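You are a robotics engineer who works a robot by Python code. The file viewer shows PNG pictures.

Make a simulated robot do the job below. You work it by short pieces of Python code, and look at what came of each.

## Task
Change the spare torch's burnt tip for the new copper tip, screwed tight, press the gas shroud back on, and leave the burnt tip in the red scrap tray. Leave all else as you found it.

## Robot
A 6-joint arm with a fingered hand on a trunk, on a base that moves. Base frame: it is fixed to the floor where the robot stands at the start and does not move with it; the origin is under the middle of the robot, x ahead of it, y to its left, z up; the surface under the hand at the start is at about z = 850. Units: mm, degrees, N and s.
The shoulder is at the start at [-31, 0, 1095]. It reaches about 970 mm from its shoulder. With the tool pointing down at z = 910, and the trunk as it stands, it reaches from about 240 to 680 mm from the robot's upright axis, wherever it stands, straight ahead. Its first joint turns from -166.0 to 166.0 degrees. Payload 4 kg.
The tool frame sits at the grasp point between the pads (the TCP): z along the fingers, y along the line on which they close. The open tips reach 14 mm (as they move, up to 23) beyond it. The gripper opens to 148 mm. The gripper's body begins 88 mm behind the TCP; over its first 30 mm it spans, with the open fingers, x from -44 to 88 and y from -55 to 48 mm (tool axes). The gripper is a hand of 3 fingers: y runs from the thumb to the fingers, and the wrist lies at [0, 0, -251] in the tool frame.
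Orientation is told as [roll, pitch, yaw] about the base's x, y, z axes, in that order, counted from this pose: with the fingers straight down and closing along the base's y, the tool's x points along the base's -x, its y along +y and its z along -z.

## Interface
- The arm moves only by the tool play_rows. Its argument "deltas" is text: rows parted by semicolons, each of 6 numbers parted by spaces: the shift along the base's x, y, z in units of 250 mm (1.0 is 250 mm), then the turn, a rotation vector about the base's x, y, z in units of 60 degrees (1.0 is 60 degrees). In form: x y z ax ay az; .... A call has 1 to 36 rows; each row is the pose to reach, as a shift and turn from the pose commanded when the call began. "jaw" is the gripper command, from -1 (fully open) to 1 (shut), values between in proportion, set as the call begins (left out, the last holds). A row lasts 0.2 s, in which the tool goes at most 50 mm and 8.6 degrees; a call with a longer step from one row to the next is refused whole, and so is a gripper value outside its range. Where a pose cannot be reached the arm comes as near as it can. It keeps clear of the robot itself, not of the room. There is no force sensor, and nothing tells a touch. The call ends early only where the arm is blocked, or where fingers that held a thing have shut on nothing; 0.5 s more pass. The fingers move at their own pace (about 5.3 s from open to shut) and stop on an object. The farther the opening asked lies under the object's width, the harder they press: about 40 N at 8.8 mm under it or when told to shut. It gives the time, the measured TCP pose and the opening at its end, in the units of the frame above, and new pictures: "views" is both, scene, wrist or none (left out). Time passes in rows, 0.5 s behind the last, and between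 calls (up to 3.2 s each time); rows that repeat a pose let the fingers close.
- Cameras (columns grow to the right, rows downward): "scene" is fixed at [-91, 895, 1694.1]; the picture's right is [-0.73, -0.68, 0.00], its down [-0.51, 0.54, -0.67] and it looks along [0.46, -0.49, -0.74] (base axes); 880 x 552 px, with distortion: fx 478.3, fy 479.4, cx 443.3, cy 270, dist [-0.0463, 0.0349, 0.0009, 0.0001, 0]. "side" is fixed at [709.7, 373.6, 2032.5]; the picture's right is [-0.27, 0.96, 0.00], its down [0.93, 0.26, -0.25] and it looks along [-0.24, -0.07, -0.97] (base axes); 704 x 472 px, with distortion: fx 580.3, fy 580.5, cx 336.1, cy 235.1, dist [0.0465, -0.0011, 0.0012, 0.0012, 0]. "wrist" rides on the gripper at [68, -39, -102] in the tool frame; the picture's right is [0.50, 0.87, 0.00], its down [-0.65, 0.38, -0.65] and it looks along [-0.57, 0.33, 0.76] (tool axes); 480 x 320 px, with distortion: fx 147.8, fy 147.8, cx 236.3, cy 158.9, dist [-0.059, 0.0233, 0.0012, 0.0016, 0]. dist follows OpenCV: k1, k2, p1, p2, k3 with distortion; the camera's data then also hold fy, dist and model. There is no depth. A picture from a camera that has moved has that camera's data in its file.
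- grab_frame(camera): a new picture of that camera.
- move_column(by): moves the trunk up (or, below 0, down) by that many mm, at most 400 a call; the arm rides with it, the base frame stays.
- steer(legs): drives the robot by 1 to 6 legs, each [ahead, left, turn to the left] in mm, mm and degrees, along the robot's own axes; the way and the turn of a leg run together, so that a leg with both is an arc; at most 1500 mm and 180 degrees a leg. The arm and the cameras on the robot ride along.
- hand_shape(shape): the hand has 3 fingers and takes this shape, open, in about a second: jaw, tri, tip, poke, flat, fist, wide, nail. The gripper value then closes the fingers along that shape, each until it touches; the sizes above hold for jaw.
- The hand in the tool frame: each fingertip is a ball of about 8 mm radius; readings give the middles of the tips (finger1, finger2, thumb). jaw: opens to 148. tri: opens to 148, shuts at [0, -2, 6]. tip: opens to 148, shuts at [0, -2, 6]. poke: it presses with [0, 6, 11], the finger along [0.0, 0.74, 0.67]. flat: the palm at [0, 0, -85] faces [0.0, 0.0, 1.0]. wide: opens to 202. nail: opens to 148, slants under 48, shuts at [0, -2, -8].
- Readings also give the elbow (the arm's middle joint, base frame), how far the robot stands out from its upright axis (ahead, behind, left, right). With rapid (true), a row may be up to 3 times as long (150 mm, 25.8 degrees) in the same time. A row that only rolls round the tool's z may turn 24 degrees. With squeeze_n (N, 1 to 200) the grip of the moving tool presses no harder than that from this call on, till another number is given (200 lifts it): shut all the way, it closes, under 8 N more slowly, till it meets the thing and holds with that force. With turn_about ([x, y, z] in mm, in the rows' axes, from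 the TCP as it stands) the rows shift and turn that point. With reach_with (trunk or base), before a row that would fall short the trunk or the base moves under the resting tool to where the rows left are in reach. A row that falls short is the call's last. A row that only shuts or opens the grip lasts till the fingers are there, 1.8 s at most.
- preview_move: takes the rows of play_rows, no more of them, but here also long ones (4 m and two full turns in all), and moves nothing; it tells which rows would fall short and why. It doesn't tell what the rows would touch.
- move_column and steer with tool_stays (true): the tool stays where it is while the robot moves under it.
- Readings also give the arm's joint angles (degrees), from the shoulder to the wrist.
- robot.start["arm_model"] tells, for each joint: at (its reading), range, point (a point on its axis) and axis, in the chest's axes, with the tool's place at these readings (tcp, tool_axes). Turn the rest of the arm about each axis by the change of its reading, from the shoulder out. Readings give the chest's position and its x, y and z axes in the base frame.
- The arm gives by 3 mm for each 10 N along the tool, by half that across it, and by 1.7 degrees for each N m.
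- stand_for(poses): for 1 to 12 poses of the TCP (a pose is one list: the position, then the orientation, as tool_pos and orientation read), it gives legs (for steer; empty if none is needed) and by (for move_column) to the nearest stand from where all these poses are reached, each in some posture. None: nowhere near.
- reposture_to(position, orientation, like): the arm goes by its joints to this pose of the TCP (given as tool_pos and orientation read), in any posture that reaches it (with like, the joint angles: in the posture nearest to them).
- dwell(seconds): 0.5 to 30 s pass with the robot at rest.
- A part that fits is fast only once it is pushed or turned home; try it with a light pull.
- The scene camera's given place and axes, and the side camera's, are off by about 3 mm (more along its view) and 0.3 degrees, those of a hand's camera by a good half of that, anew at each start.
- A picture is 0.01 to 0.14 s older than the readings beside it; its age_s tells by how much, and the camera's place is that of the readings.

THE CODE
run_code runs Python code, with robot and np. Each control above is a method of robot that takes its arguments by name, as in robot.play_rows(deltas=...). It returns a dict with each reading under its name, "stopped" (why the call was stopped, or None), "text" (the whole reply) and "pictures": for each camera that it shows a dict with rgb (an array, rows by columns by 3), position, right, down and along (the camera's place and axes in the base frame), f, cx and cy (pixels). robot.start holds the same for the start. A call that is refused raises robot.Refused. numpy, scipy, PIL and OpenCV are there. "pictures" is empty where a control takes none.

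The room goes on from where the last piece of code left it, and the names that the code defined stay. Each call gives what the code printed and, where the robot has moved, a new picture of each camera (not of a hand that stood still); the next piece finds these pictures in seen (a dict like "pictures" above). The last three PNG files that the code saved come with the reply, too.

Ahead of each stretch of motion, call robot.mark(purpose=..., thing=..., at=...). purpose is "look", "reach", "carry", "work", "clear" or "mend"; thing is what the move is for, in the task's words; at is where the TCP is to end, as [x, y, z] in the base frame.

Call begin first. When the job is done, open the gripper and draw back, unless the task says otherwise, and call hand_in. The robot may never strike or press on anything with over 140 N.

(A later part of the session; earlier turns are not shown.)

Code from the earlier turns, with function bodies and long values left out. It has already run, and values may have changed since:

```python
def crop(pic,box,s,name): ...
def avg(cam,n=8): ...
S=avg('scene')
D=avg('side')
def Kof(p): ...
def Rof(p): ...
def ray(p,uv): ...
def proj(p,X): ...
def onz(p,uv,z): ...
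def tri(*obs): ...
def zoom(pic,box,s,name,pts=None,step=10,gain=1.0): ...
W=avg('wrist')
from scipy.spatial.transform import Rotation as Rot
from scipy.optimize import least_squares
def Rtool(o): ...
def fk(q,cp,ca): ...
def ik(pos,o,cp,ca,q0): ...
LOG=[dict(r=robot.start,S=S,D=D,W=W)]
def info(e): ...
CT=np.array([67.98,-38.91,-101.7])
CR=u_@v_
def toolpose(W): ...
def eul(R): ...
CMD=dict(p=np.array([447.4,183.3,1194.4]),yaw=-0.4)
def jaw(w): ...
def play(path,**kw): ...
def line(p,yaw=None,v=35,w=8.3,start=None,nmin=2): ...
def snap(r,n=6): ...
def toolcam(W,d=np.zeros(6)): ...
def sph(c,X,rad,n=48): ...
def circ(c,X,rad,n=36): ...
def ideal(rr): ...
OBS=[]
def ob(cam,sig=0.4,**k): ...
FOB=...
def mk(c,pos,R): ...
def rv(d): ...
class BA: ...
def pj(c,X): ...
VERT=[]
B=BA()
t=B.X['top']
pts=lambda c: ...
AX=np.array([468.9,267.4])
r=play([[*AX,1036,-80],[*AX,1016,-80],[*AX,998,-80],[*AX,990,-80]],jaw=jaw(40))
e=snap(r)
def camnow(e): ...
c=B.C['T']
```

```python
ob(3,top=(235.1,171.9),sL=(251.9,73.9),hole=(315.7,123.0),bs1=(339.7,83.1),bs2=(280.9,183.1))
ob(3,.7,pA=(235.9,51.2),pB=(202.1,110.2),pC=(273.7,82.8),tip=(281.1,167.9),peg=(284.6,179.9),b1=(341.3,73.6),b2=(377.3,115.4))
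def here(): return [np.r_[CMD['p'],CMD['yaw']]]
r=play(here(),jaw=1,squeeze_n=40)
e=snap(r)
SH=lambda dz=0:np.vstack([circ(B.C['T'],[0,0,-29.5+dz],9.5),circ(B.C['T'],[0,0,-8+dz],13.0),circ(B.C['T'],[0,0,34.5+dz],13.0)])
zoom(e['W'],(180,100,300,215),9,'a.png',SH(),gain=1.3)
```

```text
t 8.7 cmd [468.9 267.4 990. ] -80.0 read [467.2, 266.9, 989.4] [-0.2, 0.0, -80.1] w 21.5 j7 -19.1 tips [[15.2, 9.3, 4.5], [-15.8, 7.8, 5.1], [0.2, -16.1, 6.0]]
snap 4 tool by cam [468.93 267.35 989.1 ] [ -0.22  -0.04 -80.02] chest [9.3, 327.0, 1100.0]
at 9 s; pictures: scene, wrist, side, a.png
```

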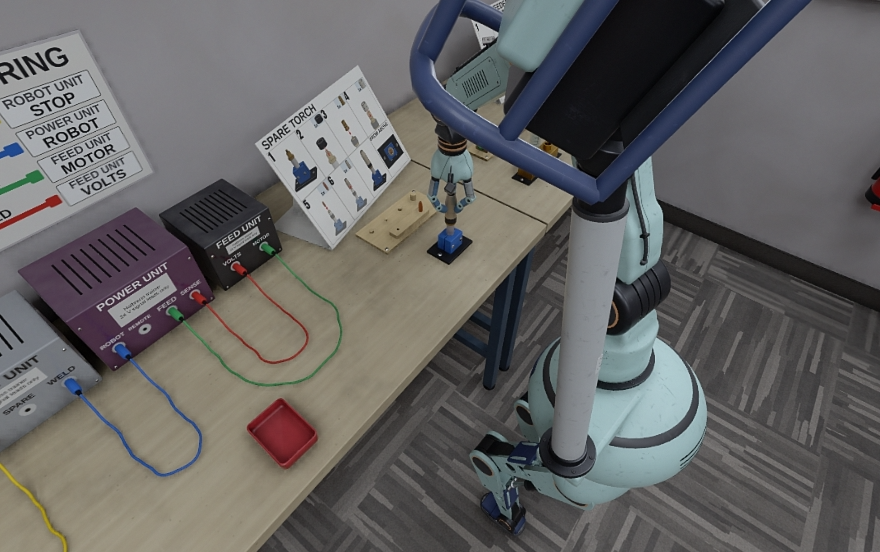

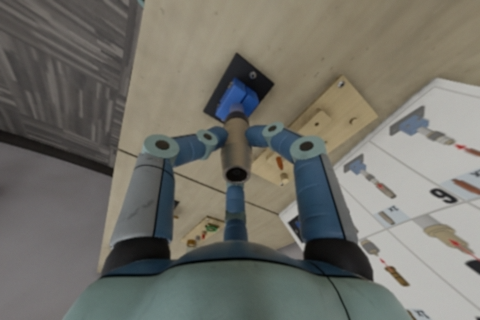

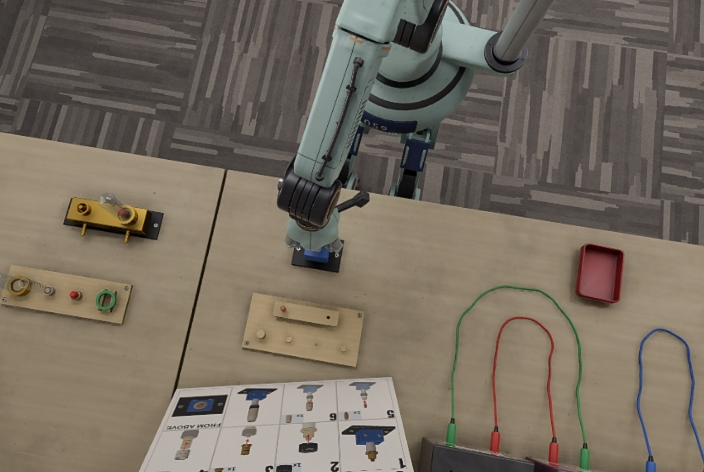

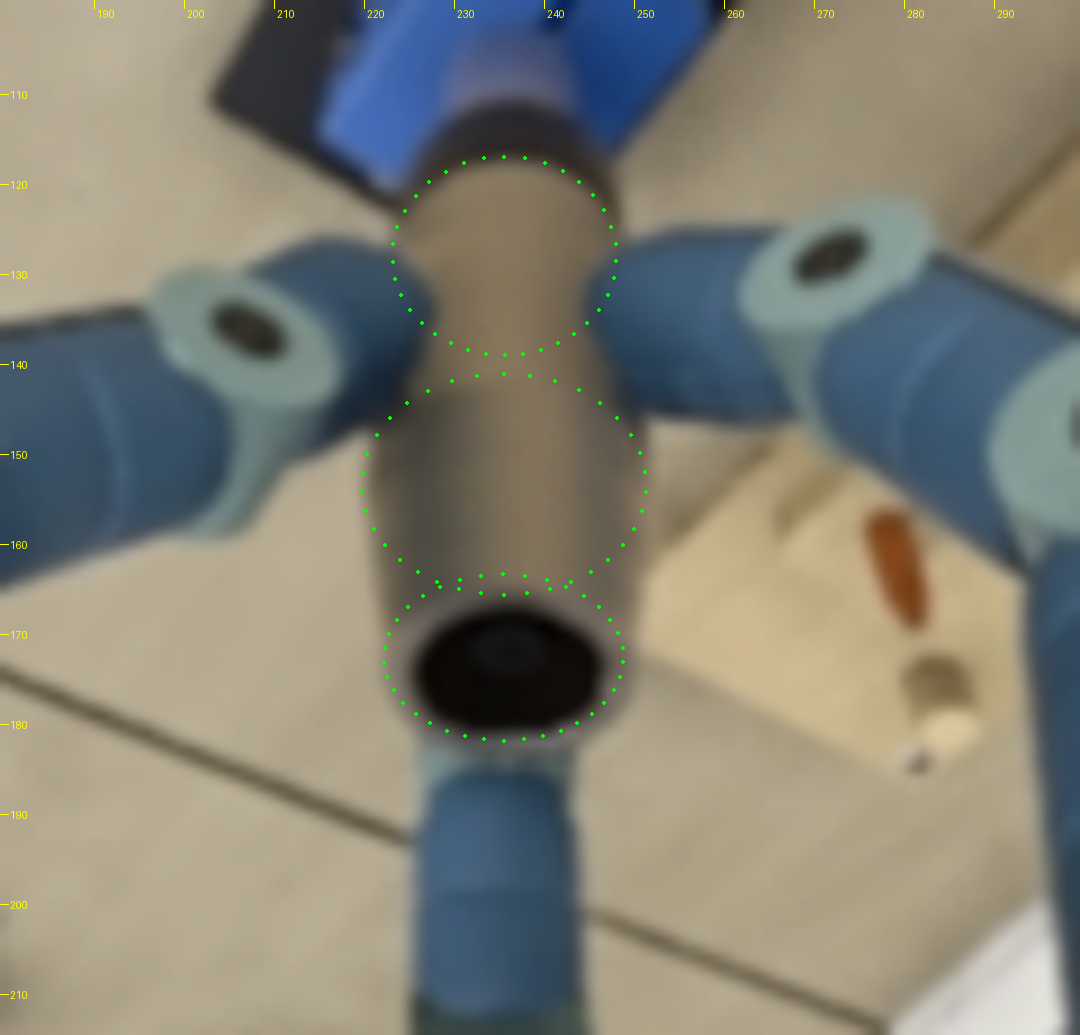

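```python
robot.mark(purpose="work",thing="gas shroud",at=[*AX,1070])
r=play([[*AX,990+d,-80] for d in (2,5,8,11,14,18,22,26)])
e=snap(r)
zoom(e['W'],(180,100,300,215),9,'a.png',SH(),gain=1.3)
zoom(e['S'],(415,160,490,250),11,'b.png',gain=1.3)
```

```text
t 10.8 cmd [ 468.9  267.4 1016. ] -80.0 read [467.7, 266.9, 1016.4] [-0.1, 0.0, -80.1] w 21.9 j7 -19.2 tips [[15.2, 9.3, 4.5], [-15.7, 8.8, 5.2], [0.1, -15.8, 4.3]]
snap 5 tool by cam [ 468.84  267.17 1016.74] [ -0.21   0.02 -80.01] chest [9.5, 327.0, 1100.0]
at 11 s; pictures: scene, wrist, side, a.png, b.png
```

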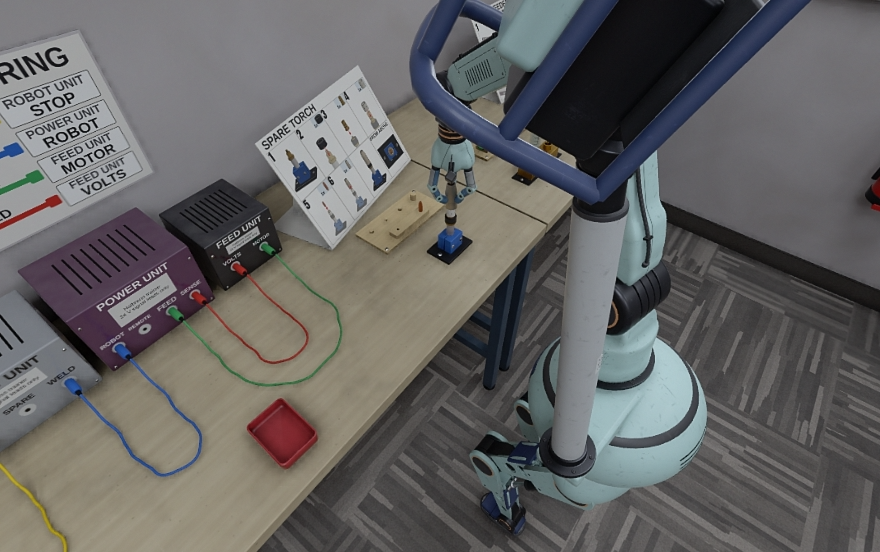

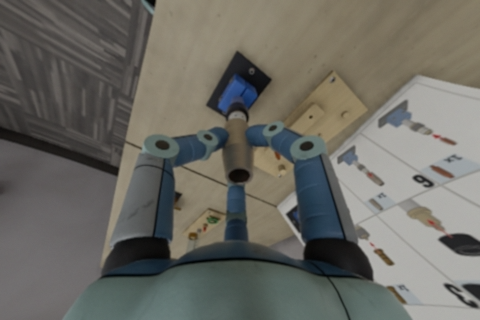

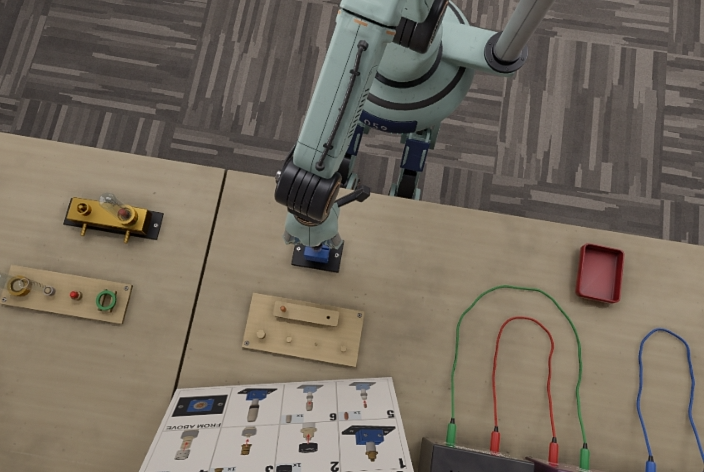

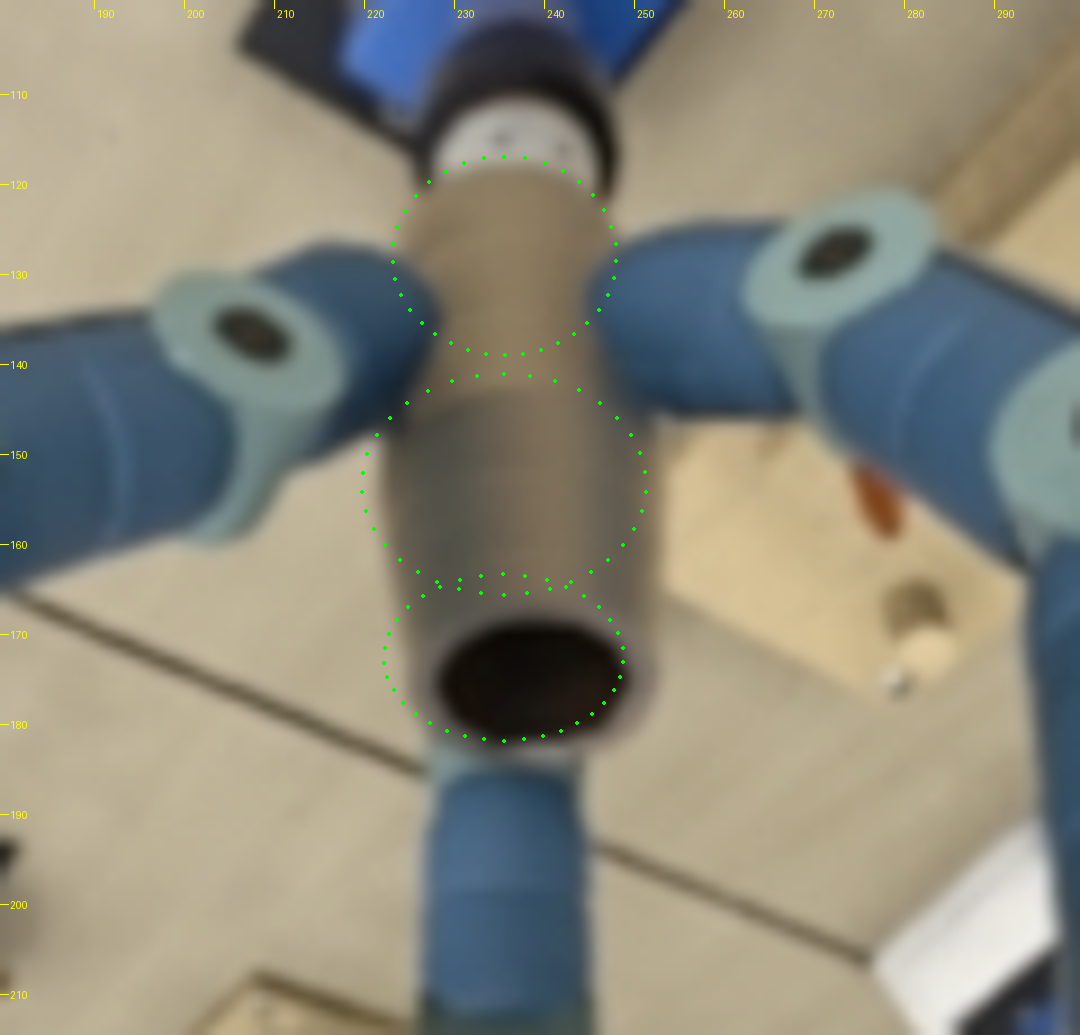

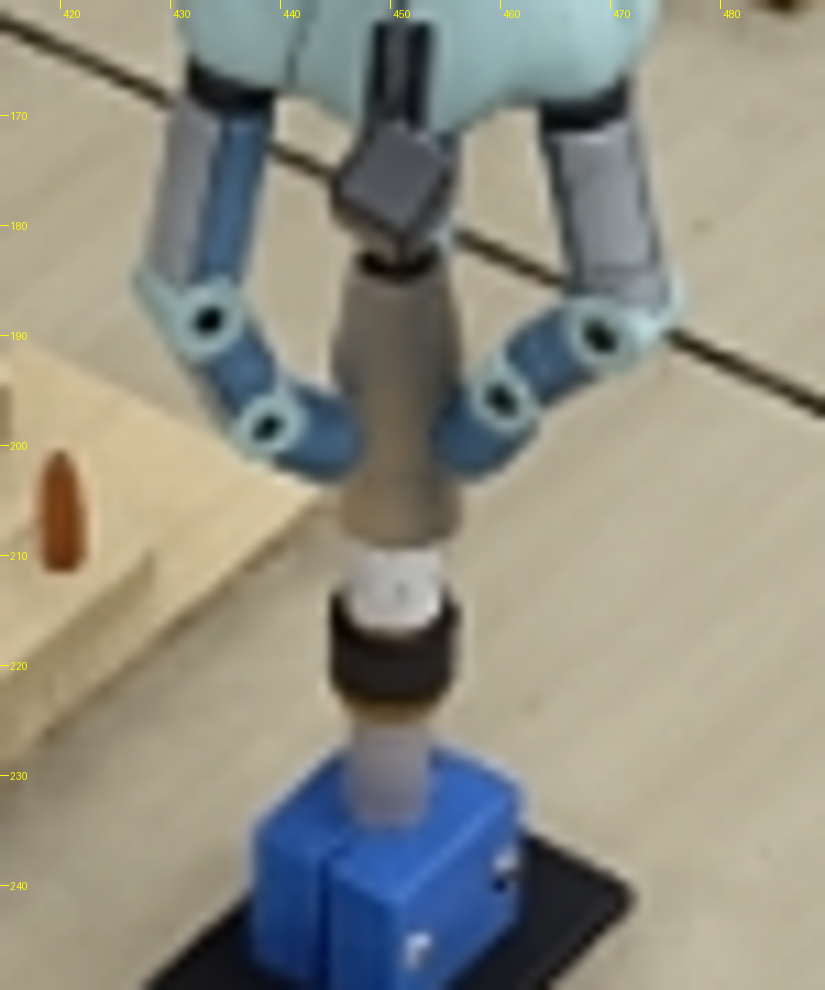

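```python
PEG=np.array([660.3,205.8])
robot.mark(purpose="carry",thing="gas shroud",at=[*PEG,892])
path=[[*AX,z,-80] for z in (1026,1042,1060)]
a=np.array([*AX,1072]);n=12
for i in range(1,n+1):
    s=i/n;h=s*s*(3-2*s)
    xy=AX+(PEG-AX)*h
    k=np.clip((s-.3)/.7,0,1);z=1074-(1074-932)*k*k*(3-2*k)
    path.append([*xy,z,-80-90*s])
r=play(path)
e=snap(r)
zoom(e['W'],(180,85,300,200),9,'a.png',np.vstack([SH(),circ(camnow(e),B.X['peg'],8)]),gain=1.3)
zoom(e['S'],(375,140,480,250),10,'b.png',gain=1.3)
zoom(e['W'],(100,20,400,260),4,'c.png',proj(camnow(e),list(B.X.values())),gain=1.3)
```

```text
t 14.3 cmd [660.3 205.8 932. ] -170.0 read [659.7, 204.1, 931.6] [-0.1, -0.3, -169.9] w 22.2 j7 67.7 tips [[15.2, 9.3, 4.5], [-15.7, 8.8, 5.2], [0.1, -15.8, 4.3]]
snap 6 tool by cam [659.5  203.82 931.98] [  -0.14   -0.32 -169.9 ] chest [9.5, 327.0, 1100.0]
at 14 s; pictures: scene, wrist, side, a.png, b.png, c.png
```

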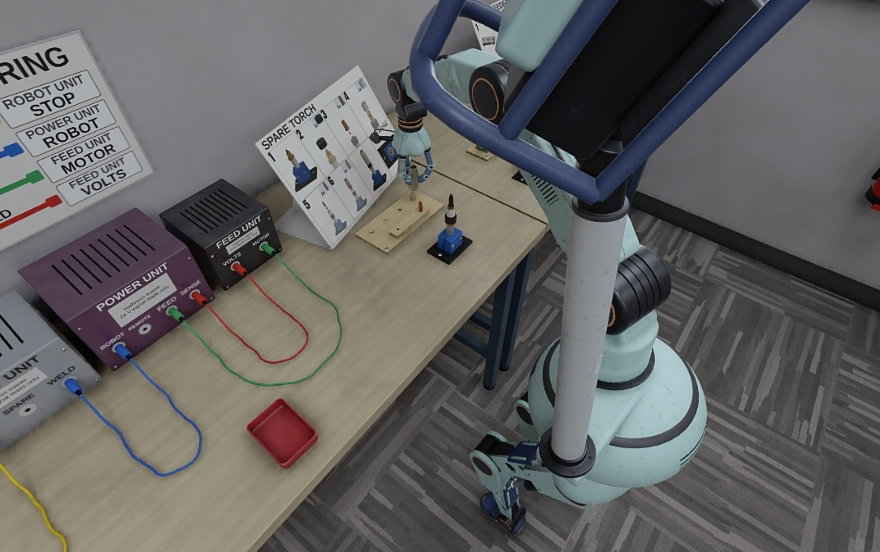

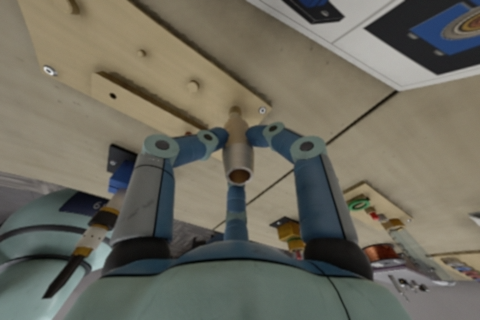

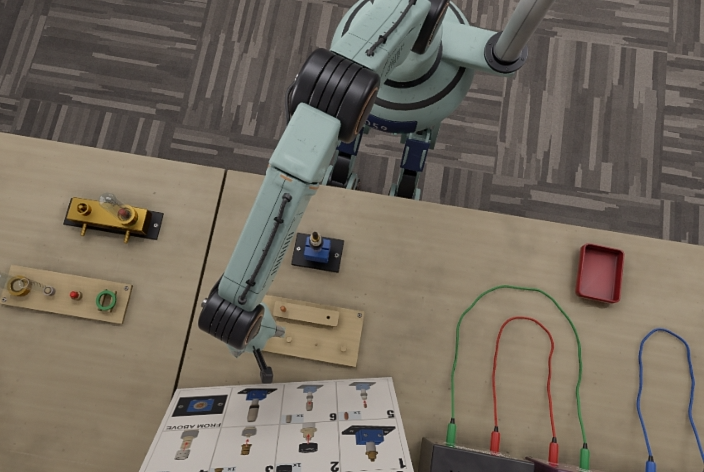

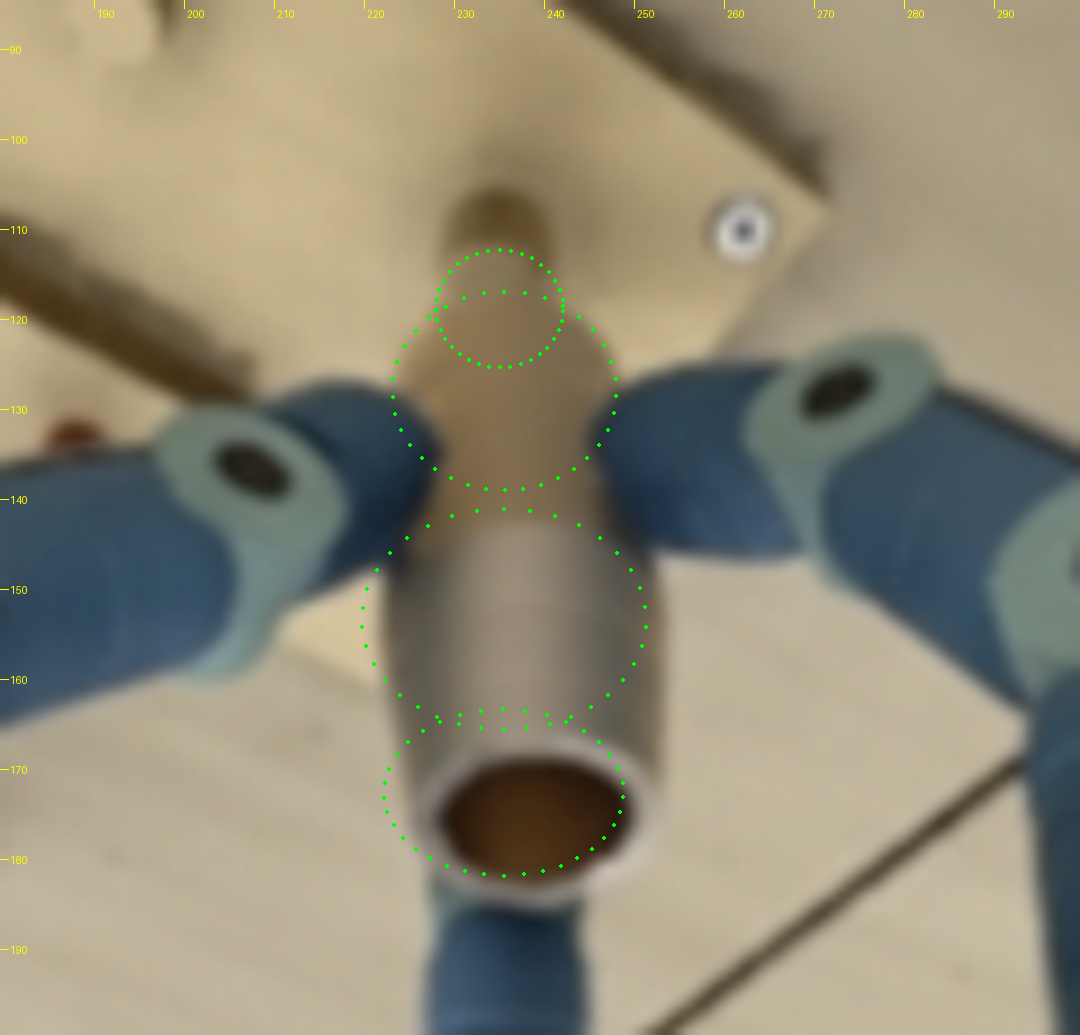

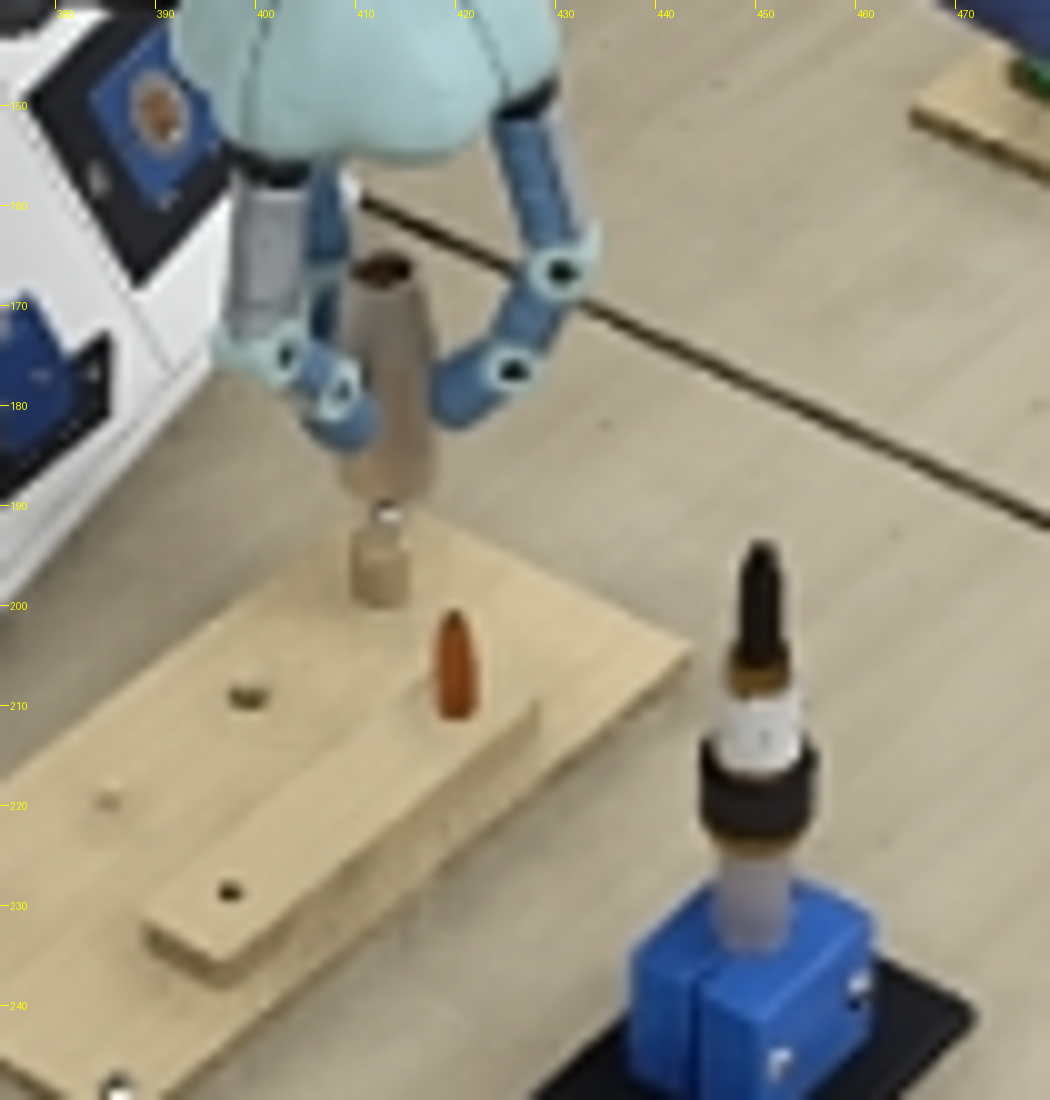

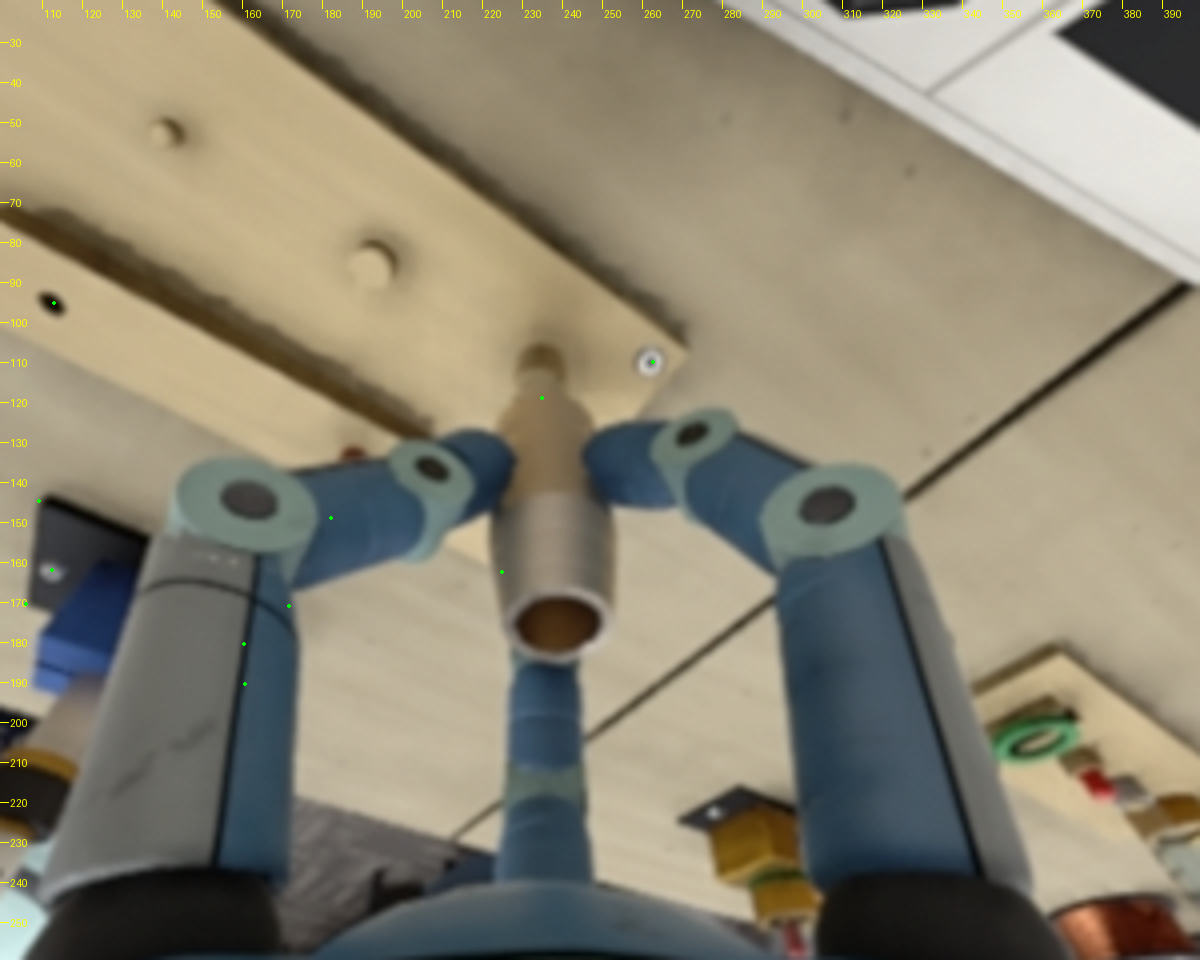

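```python
ob(6,hole=(112.4,95.3),bs2=(262.1,110.0),sL=(112.2,162.1))
ob(6,.7,peg=(235,118.2),b4=(271.7,107.3),pC=(109.3,144.3),pA=(106,170))
B=BA()
T6=B.T[6]
X=tri((B.C[6],(239.1,175.4)),(B.C['S'],(412.7,166.4)));print('shroud top',X,T6[1].T@(X[0]-T6[0]))
zoom(e['W'],(30,130,150,310),6,'a.png',proj(B.C[6],[[*B.X['top'][:2],z] for z in range(950,1021,10)]),gain=1.5)
zoom(e['W'],(30,50,130,110),10,'b.png',proj(B.C[6],list(B.X.values())),gain=1.2)
zoom(e['S'],(405,185,470,235),16,'c.png',np.vstack([proj(B.C['S'],[[*B.X['top'][:2],z] for z in range(950,1021,10)]),proj(B.C['S'],[[*B.X['tip'][:2],z] for z in range(870,901,10)])]),gain=1.3)
```

```text
S [ 0.36 -0.05  0.61 -0.14  0.42  0.05] D [ 1.12  0.77 -0.45  0.08 -0.22 -0.2 ] W [-1.29  0.76 -1.11 -0.23  0.03 -0.23  1.07]
snap 0 [ 377.59 -141.99 1193.83] [-0.05 -0.05  0.  ] cmd None
snap 1 [ 447.29  182.91 1194.75] [-0.08 -0.06 -0.31] cmd None
snap 2 [ 466.84  264.17 1046.43] [ -0.26  -0.05 -80.1 ] cmd [ 467.  265. 1048.  -80.]
snap 3 [468.78 267.13 990.44] [ -0.2   -0.02 -80.04] cmd [468.9 267.4 990.  -80. ]
snap 6 [659.58 203.83 931.82] [  -0.12   -0.31 -169.89] cmd [ 660.3  205.8  932.  -170. ]
top [ 468.47  267.47 1019.32] +- [0.46 0.46 0.8 ]
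sL [464.5  307.59 859.63] +- [0.57 0.54 1.04]
hole [593.42 324.95 871.36] +- [0.62 0.57 0.92]
bs1 [571.53 383.93 859.36] +- [0.72 0.64 1.12]
bs2 [683.77 182.01 859.35] +- [0.59 0.65 1.11]
pA [429.96 313.33 856.43] +- [0.71 0.67 1.11]
pB [439.01 214.96 856.43] +- [0.74 0.82 1.13]
pC [497.9  319.81 856.44] +- [0.76 0.67 1.1 ]
tip [602.46 235.49 901.79] +- [1.16 0.94 1.8 ]
peg [660.42 205.88 877.92] +- [0.69 0.73 1.42]
b1 [560.96 391.43 858.97] +- [0.97 0.78 1.36]
b2 [670.87 402.63 859.  ] +- [1.17 0.88 1.36]
b3 [584.29 163.86 858.98] +- [1.07 1.09 1.37]
sR [472.3  227.23 859.59] +- [0.68 0.67 1.11]
pD [507.06 221.59 856.43] +- [1.1  1.1  1.14]
b4 [693.57 175.2  858.97] +- [0.85 1.03 1.38]
rms 0.28094030858240754 []
shroud top (array([660.6, 201. , 962.5]), [np.float64(0.0), np.float64(0.0)]) [  0.34   2.9  -30.69]
at 14 s; pictures: a.png, b.png, c.png
```

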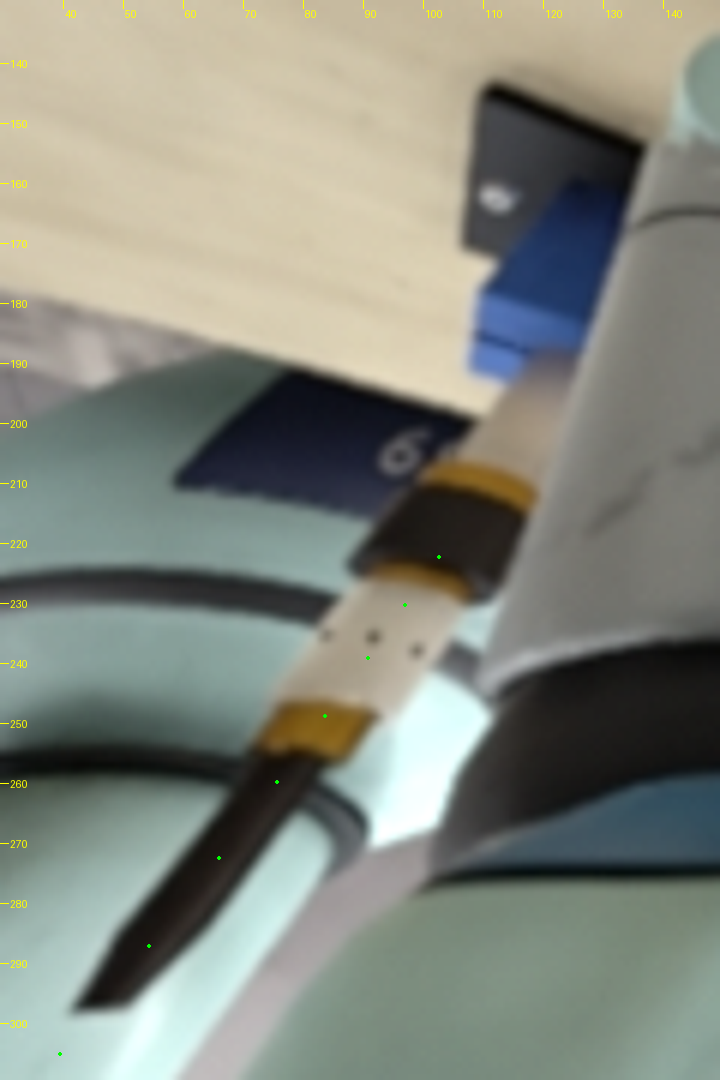

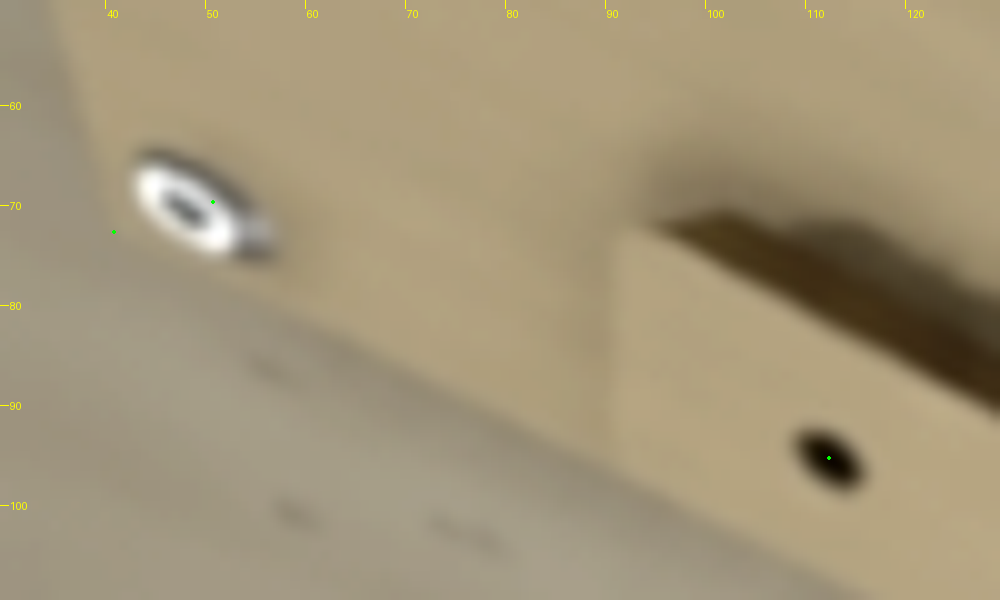

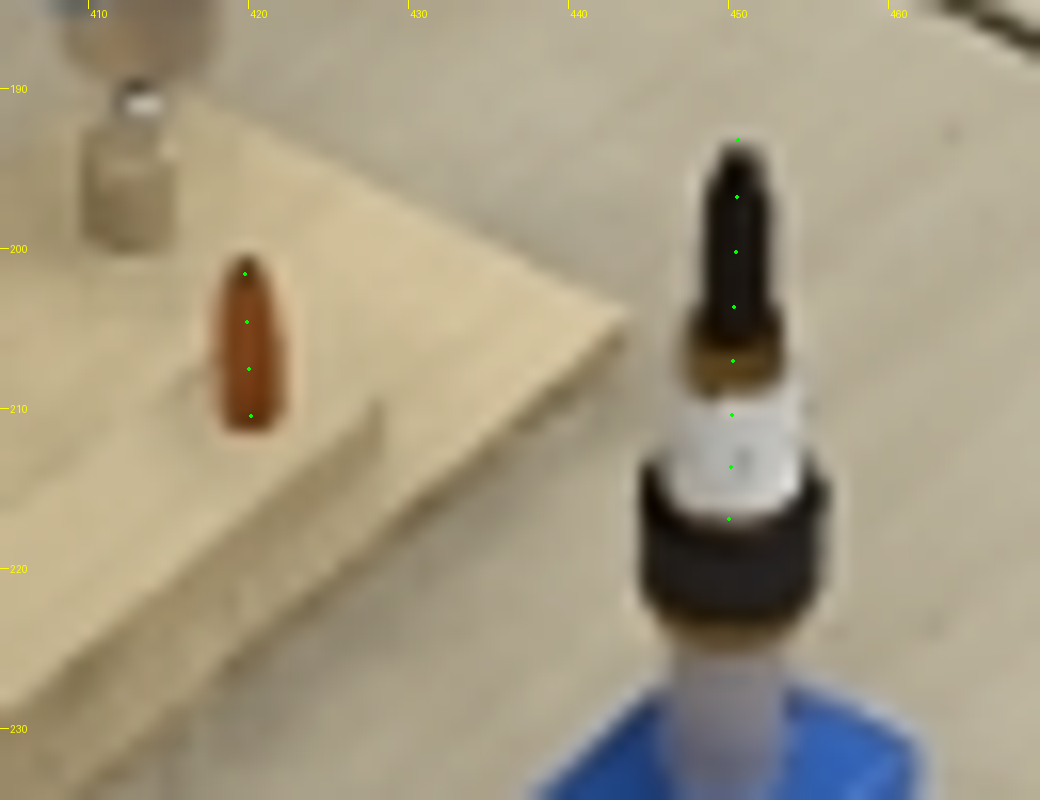

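```python
PEGC=np.array([661.2,207.5])
r=play([[*PEGC,z,-170] for z in (925,916,908,901,896,892.7)])
e=snap(r)
zoom(e['W'],(180,85,300,200),9,'a.png',SH(),gain=1.3)
zoom(e['S'],(385,160,445,220),14,'b.png',circ(B.C['S'],[660.4,205.9,858.5],12.5),gain=1.3)
```

```text
t 15.8 cmd [661.2 207.5 892.7] -170.0 read [659.9, 207.9, 891.0] [-0.1, -0.3, -169.8] w 22.1 j7 67.8 tips [[15.2, 9.3, 4.5], [-15.8, 9.8, 5.2], [0.1, -15.8, 4.3]]
snap 7 tool by cam [659.91 207.25 893.01] [  -0.13   -0.34 -169.85] chest [9.6, 327.0, 1100.0]
at 16 s; pictures: scene, wrist, side, a.png, b.png
```

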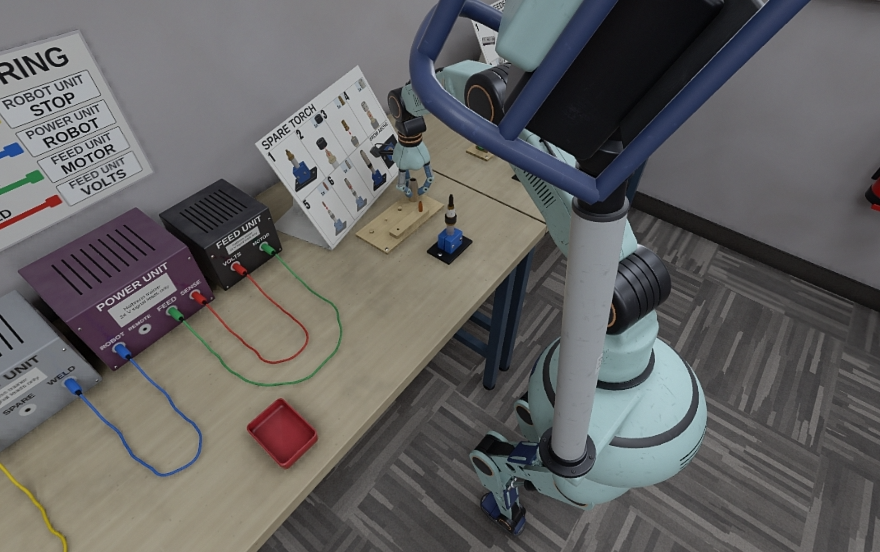

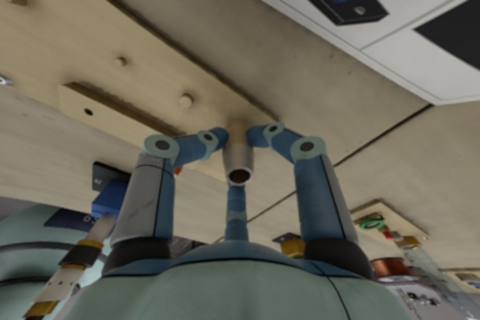

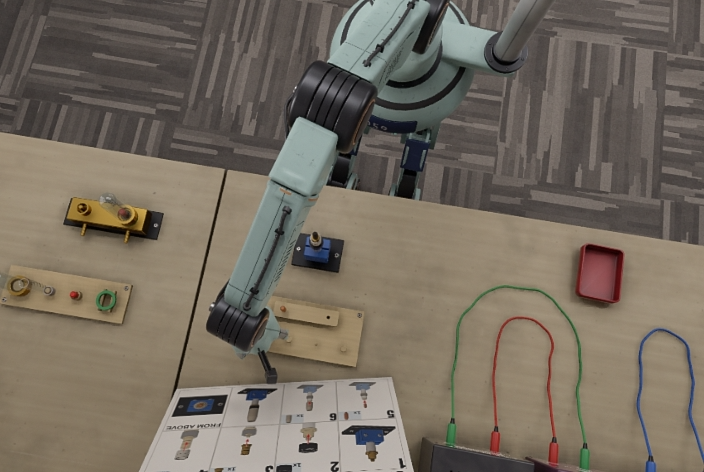

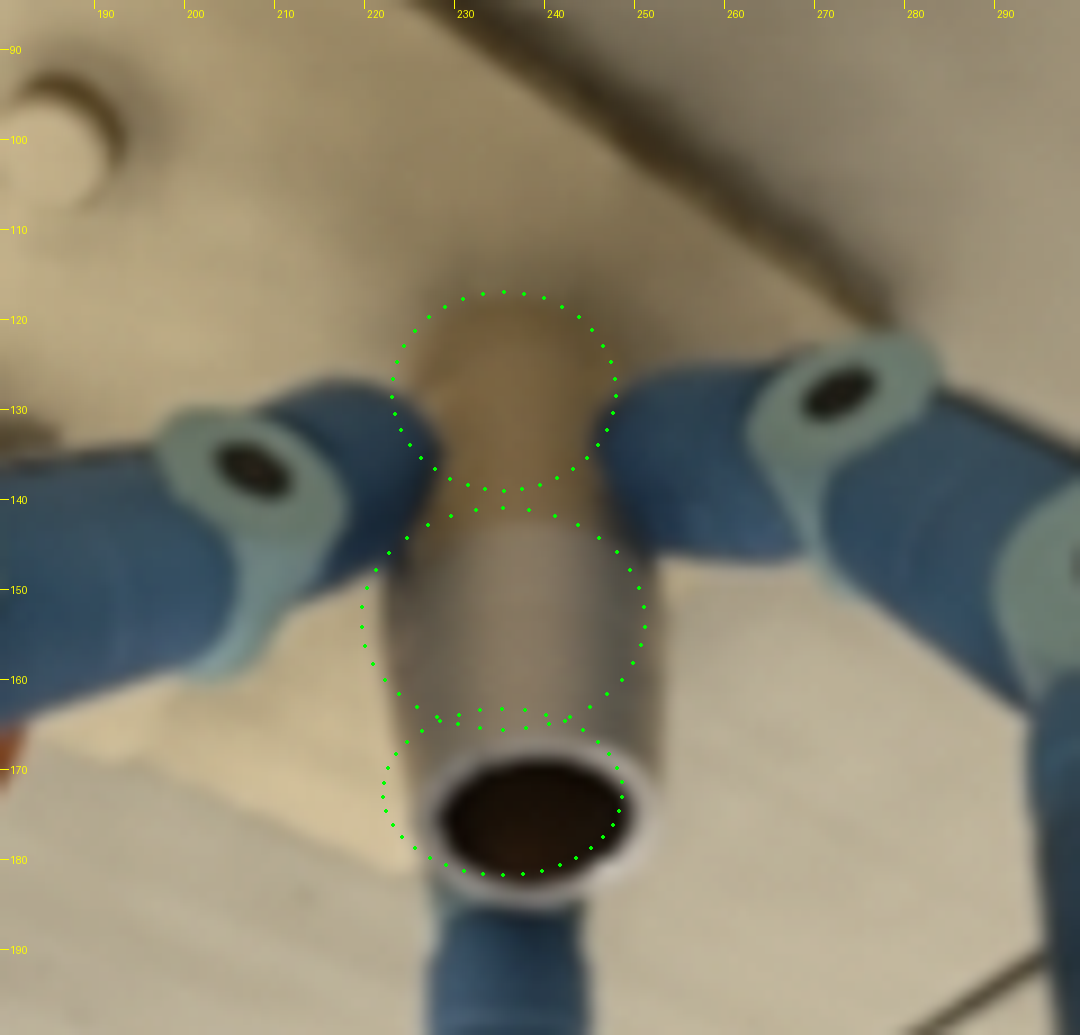

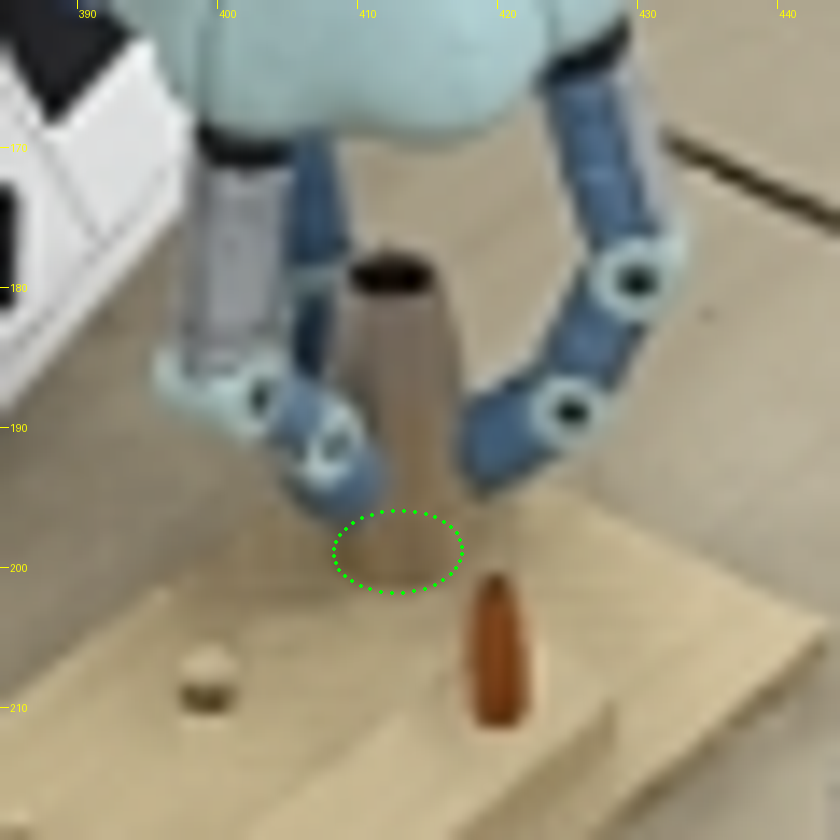

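```python
robot.mark(purpose="clear",thing="gas shroud",at=[*PEGC,950])
r=play(here(),jaw=jaw(42))
e=snap(r)
zoom(e['W'],(160,85,300,200),8,'c.png',SH(),gain=1.3)
robot.mark(purpose="reach",thing="burnt tip",at=[*AX,1004])
path=[[*PEGC,z,-170] for z in (902,922,948)]
n=12
ss=lambda s:np.clip(s,0,1)**2*(3-2*np.clip(s,0,1))
for i in range(1,n+1):
    s=i/n
    xy=PEGC+(AX-PEGC)*ss(s)
    z=948+(1054-948)*np.sin(min(s/.6,1)*np.pi/2)-12*ss((s-.7)/.3)
    path.append([*xy,z,-170-94*s])
r=play(path)
e=snap(r)
TIP=lambda c,X:np.vstack([circ(c,X,2.6,12),circ(c,np.array(X)-[0,0,8],4.8,18),circ(c,np.array(X)-[0,0,30],4.8,18)])
zoom(e['W'],(195,75,275,160),12,'a.png',TIP(camnow(e),[468.5,267.5,1016.3]),gain=1.6)
zoom(e['W'],(80,20,340,220),5,'b.png',proj(camnow(e),list(B.X.values())),gain=1.3)
```

```text
t 16.8 cmd [661.2 207.5 892.7] -170.0 read [659.8, 207.9, 891.0] [-0.1, -0.3, -169.8] w 42.8 j7 67.8 tips [[24.2, 14.7, 6.2], [-25.5, 15.2, 5.9], [0.3, -29.1, 6.2]]
snap 8 tool by cam [659.88 207.23 892.98] [  -0.11   -0.3  -169.86] chest [9.5, 327.0, 1100.0]
t 20.2 cmd [ 468.9  267.4 1042. ] -264.0 read [468.2, 267.3, 1040.8] [-0.2, 0.1, 95.8] w 42.3 j7 164.9 tips [[24.2, 14.7, 6.2], [-24.0, 15.2, 6.0], [0.3, -29.1, 6.2]]
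snap 9 tool by cam [ 469.55  267.41 1043.32] [-0.19  0.04 95.99] chest [9.5, 326.9, 1100.0]
at 20 s; pictures: scene, wrist, side, c.png, a.png, b.png
```

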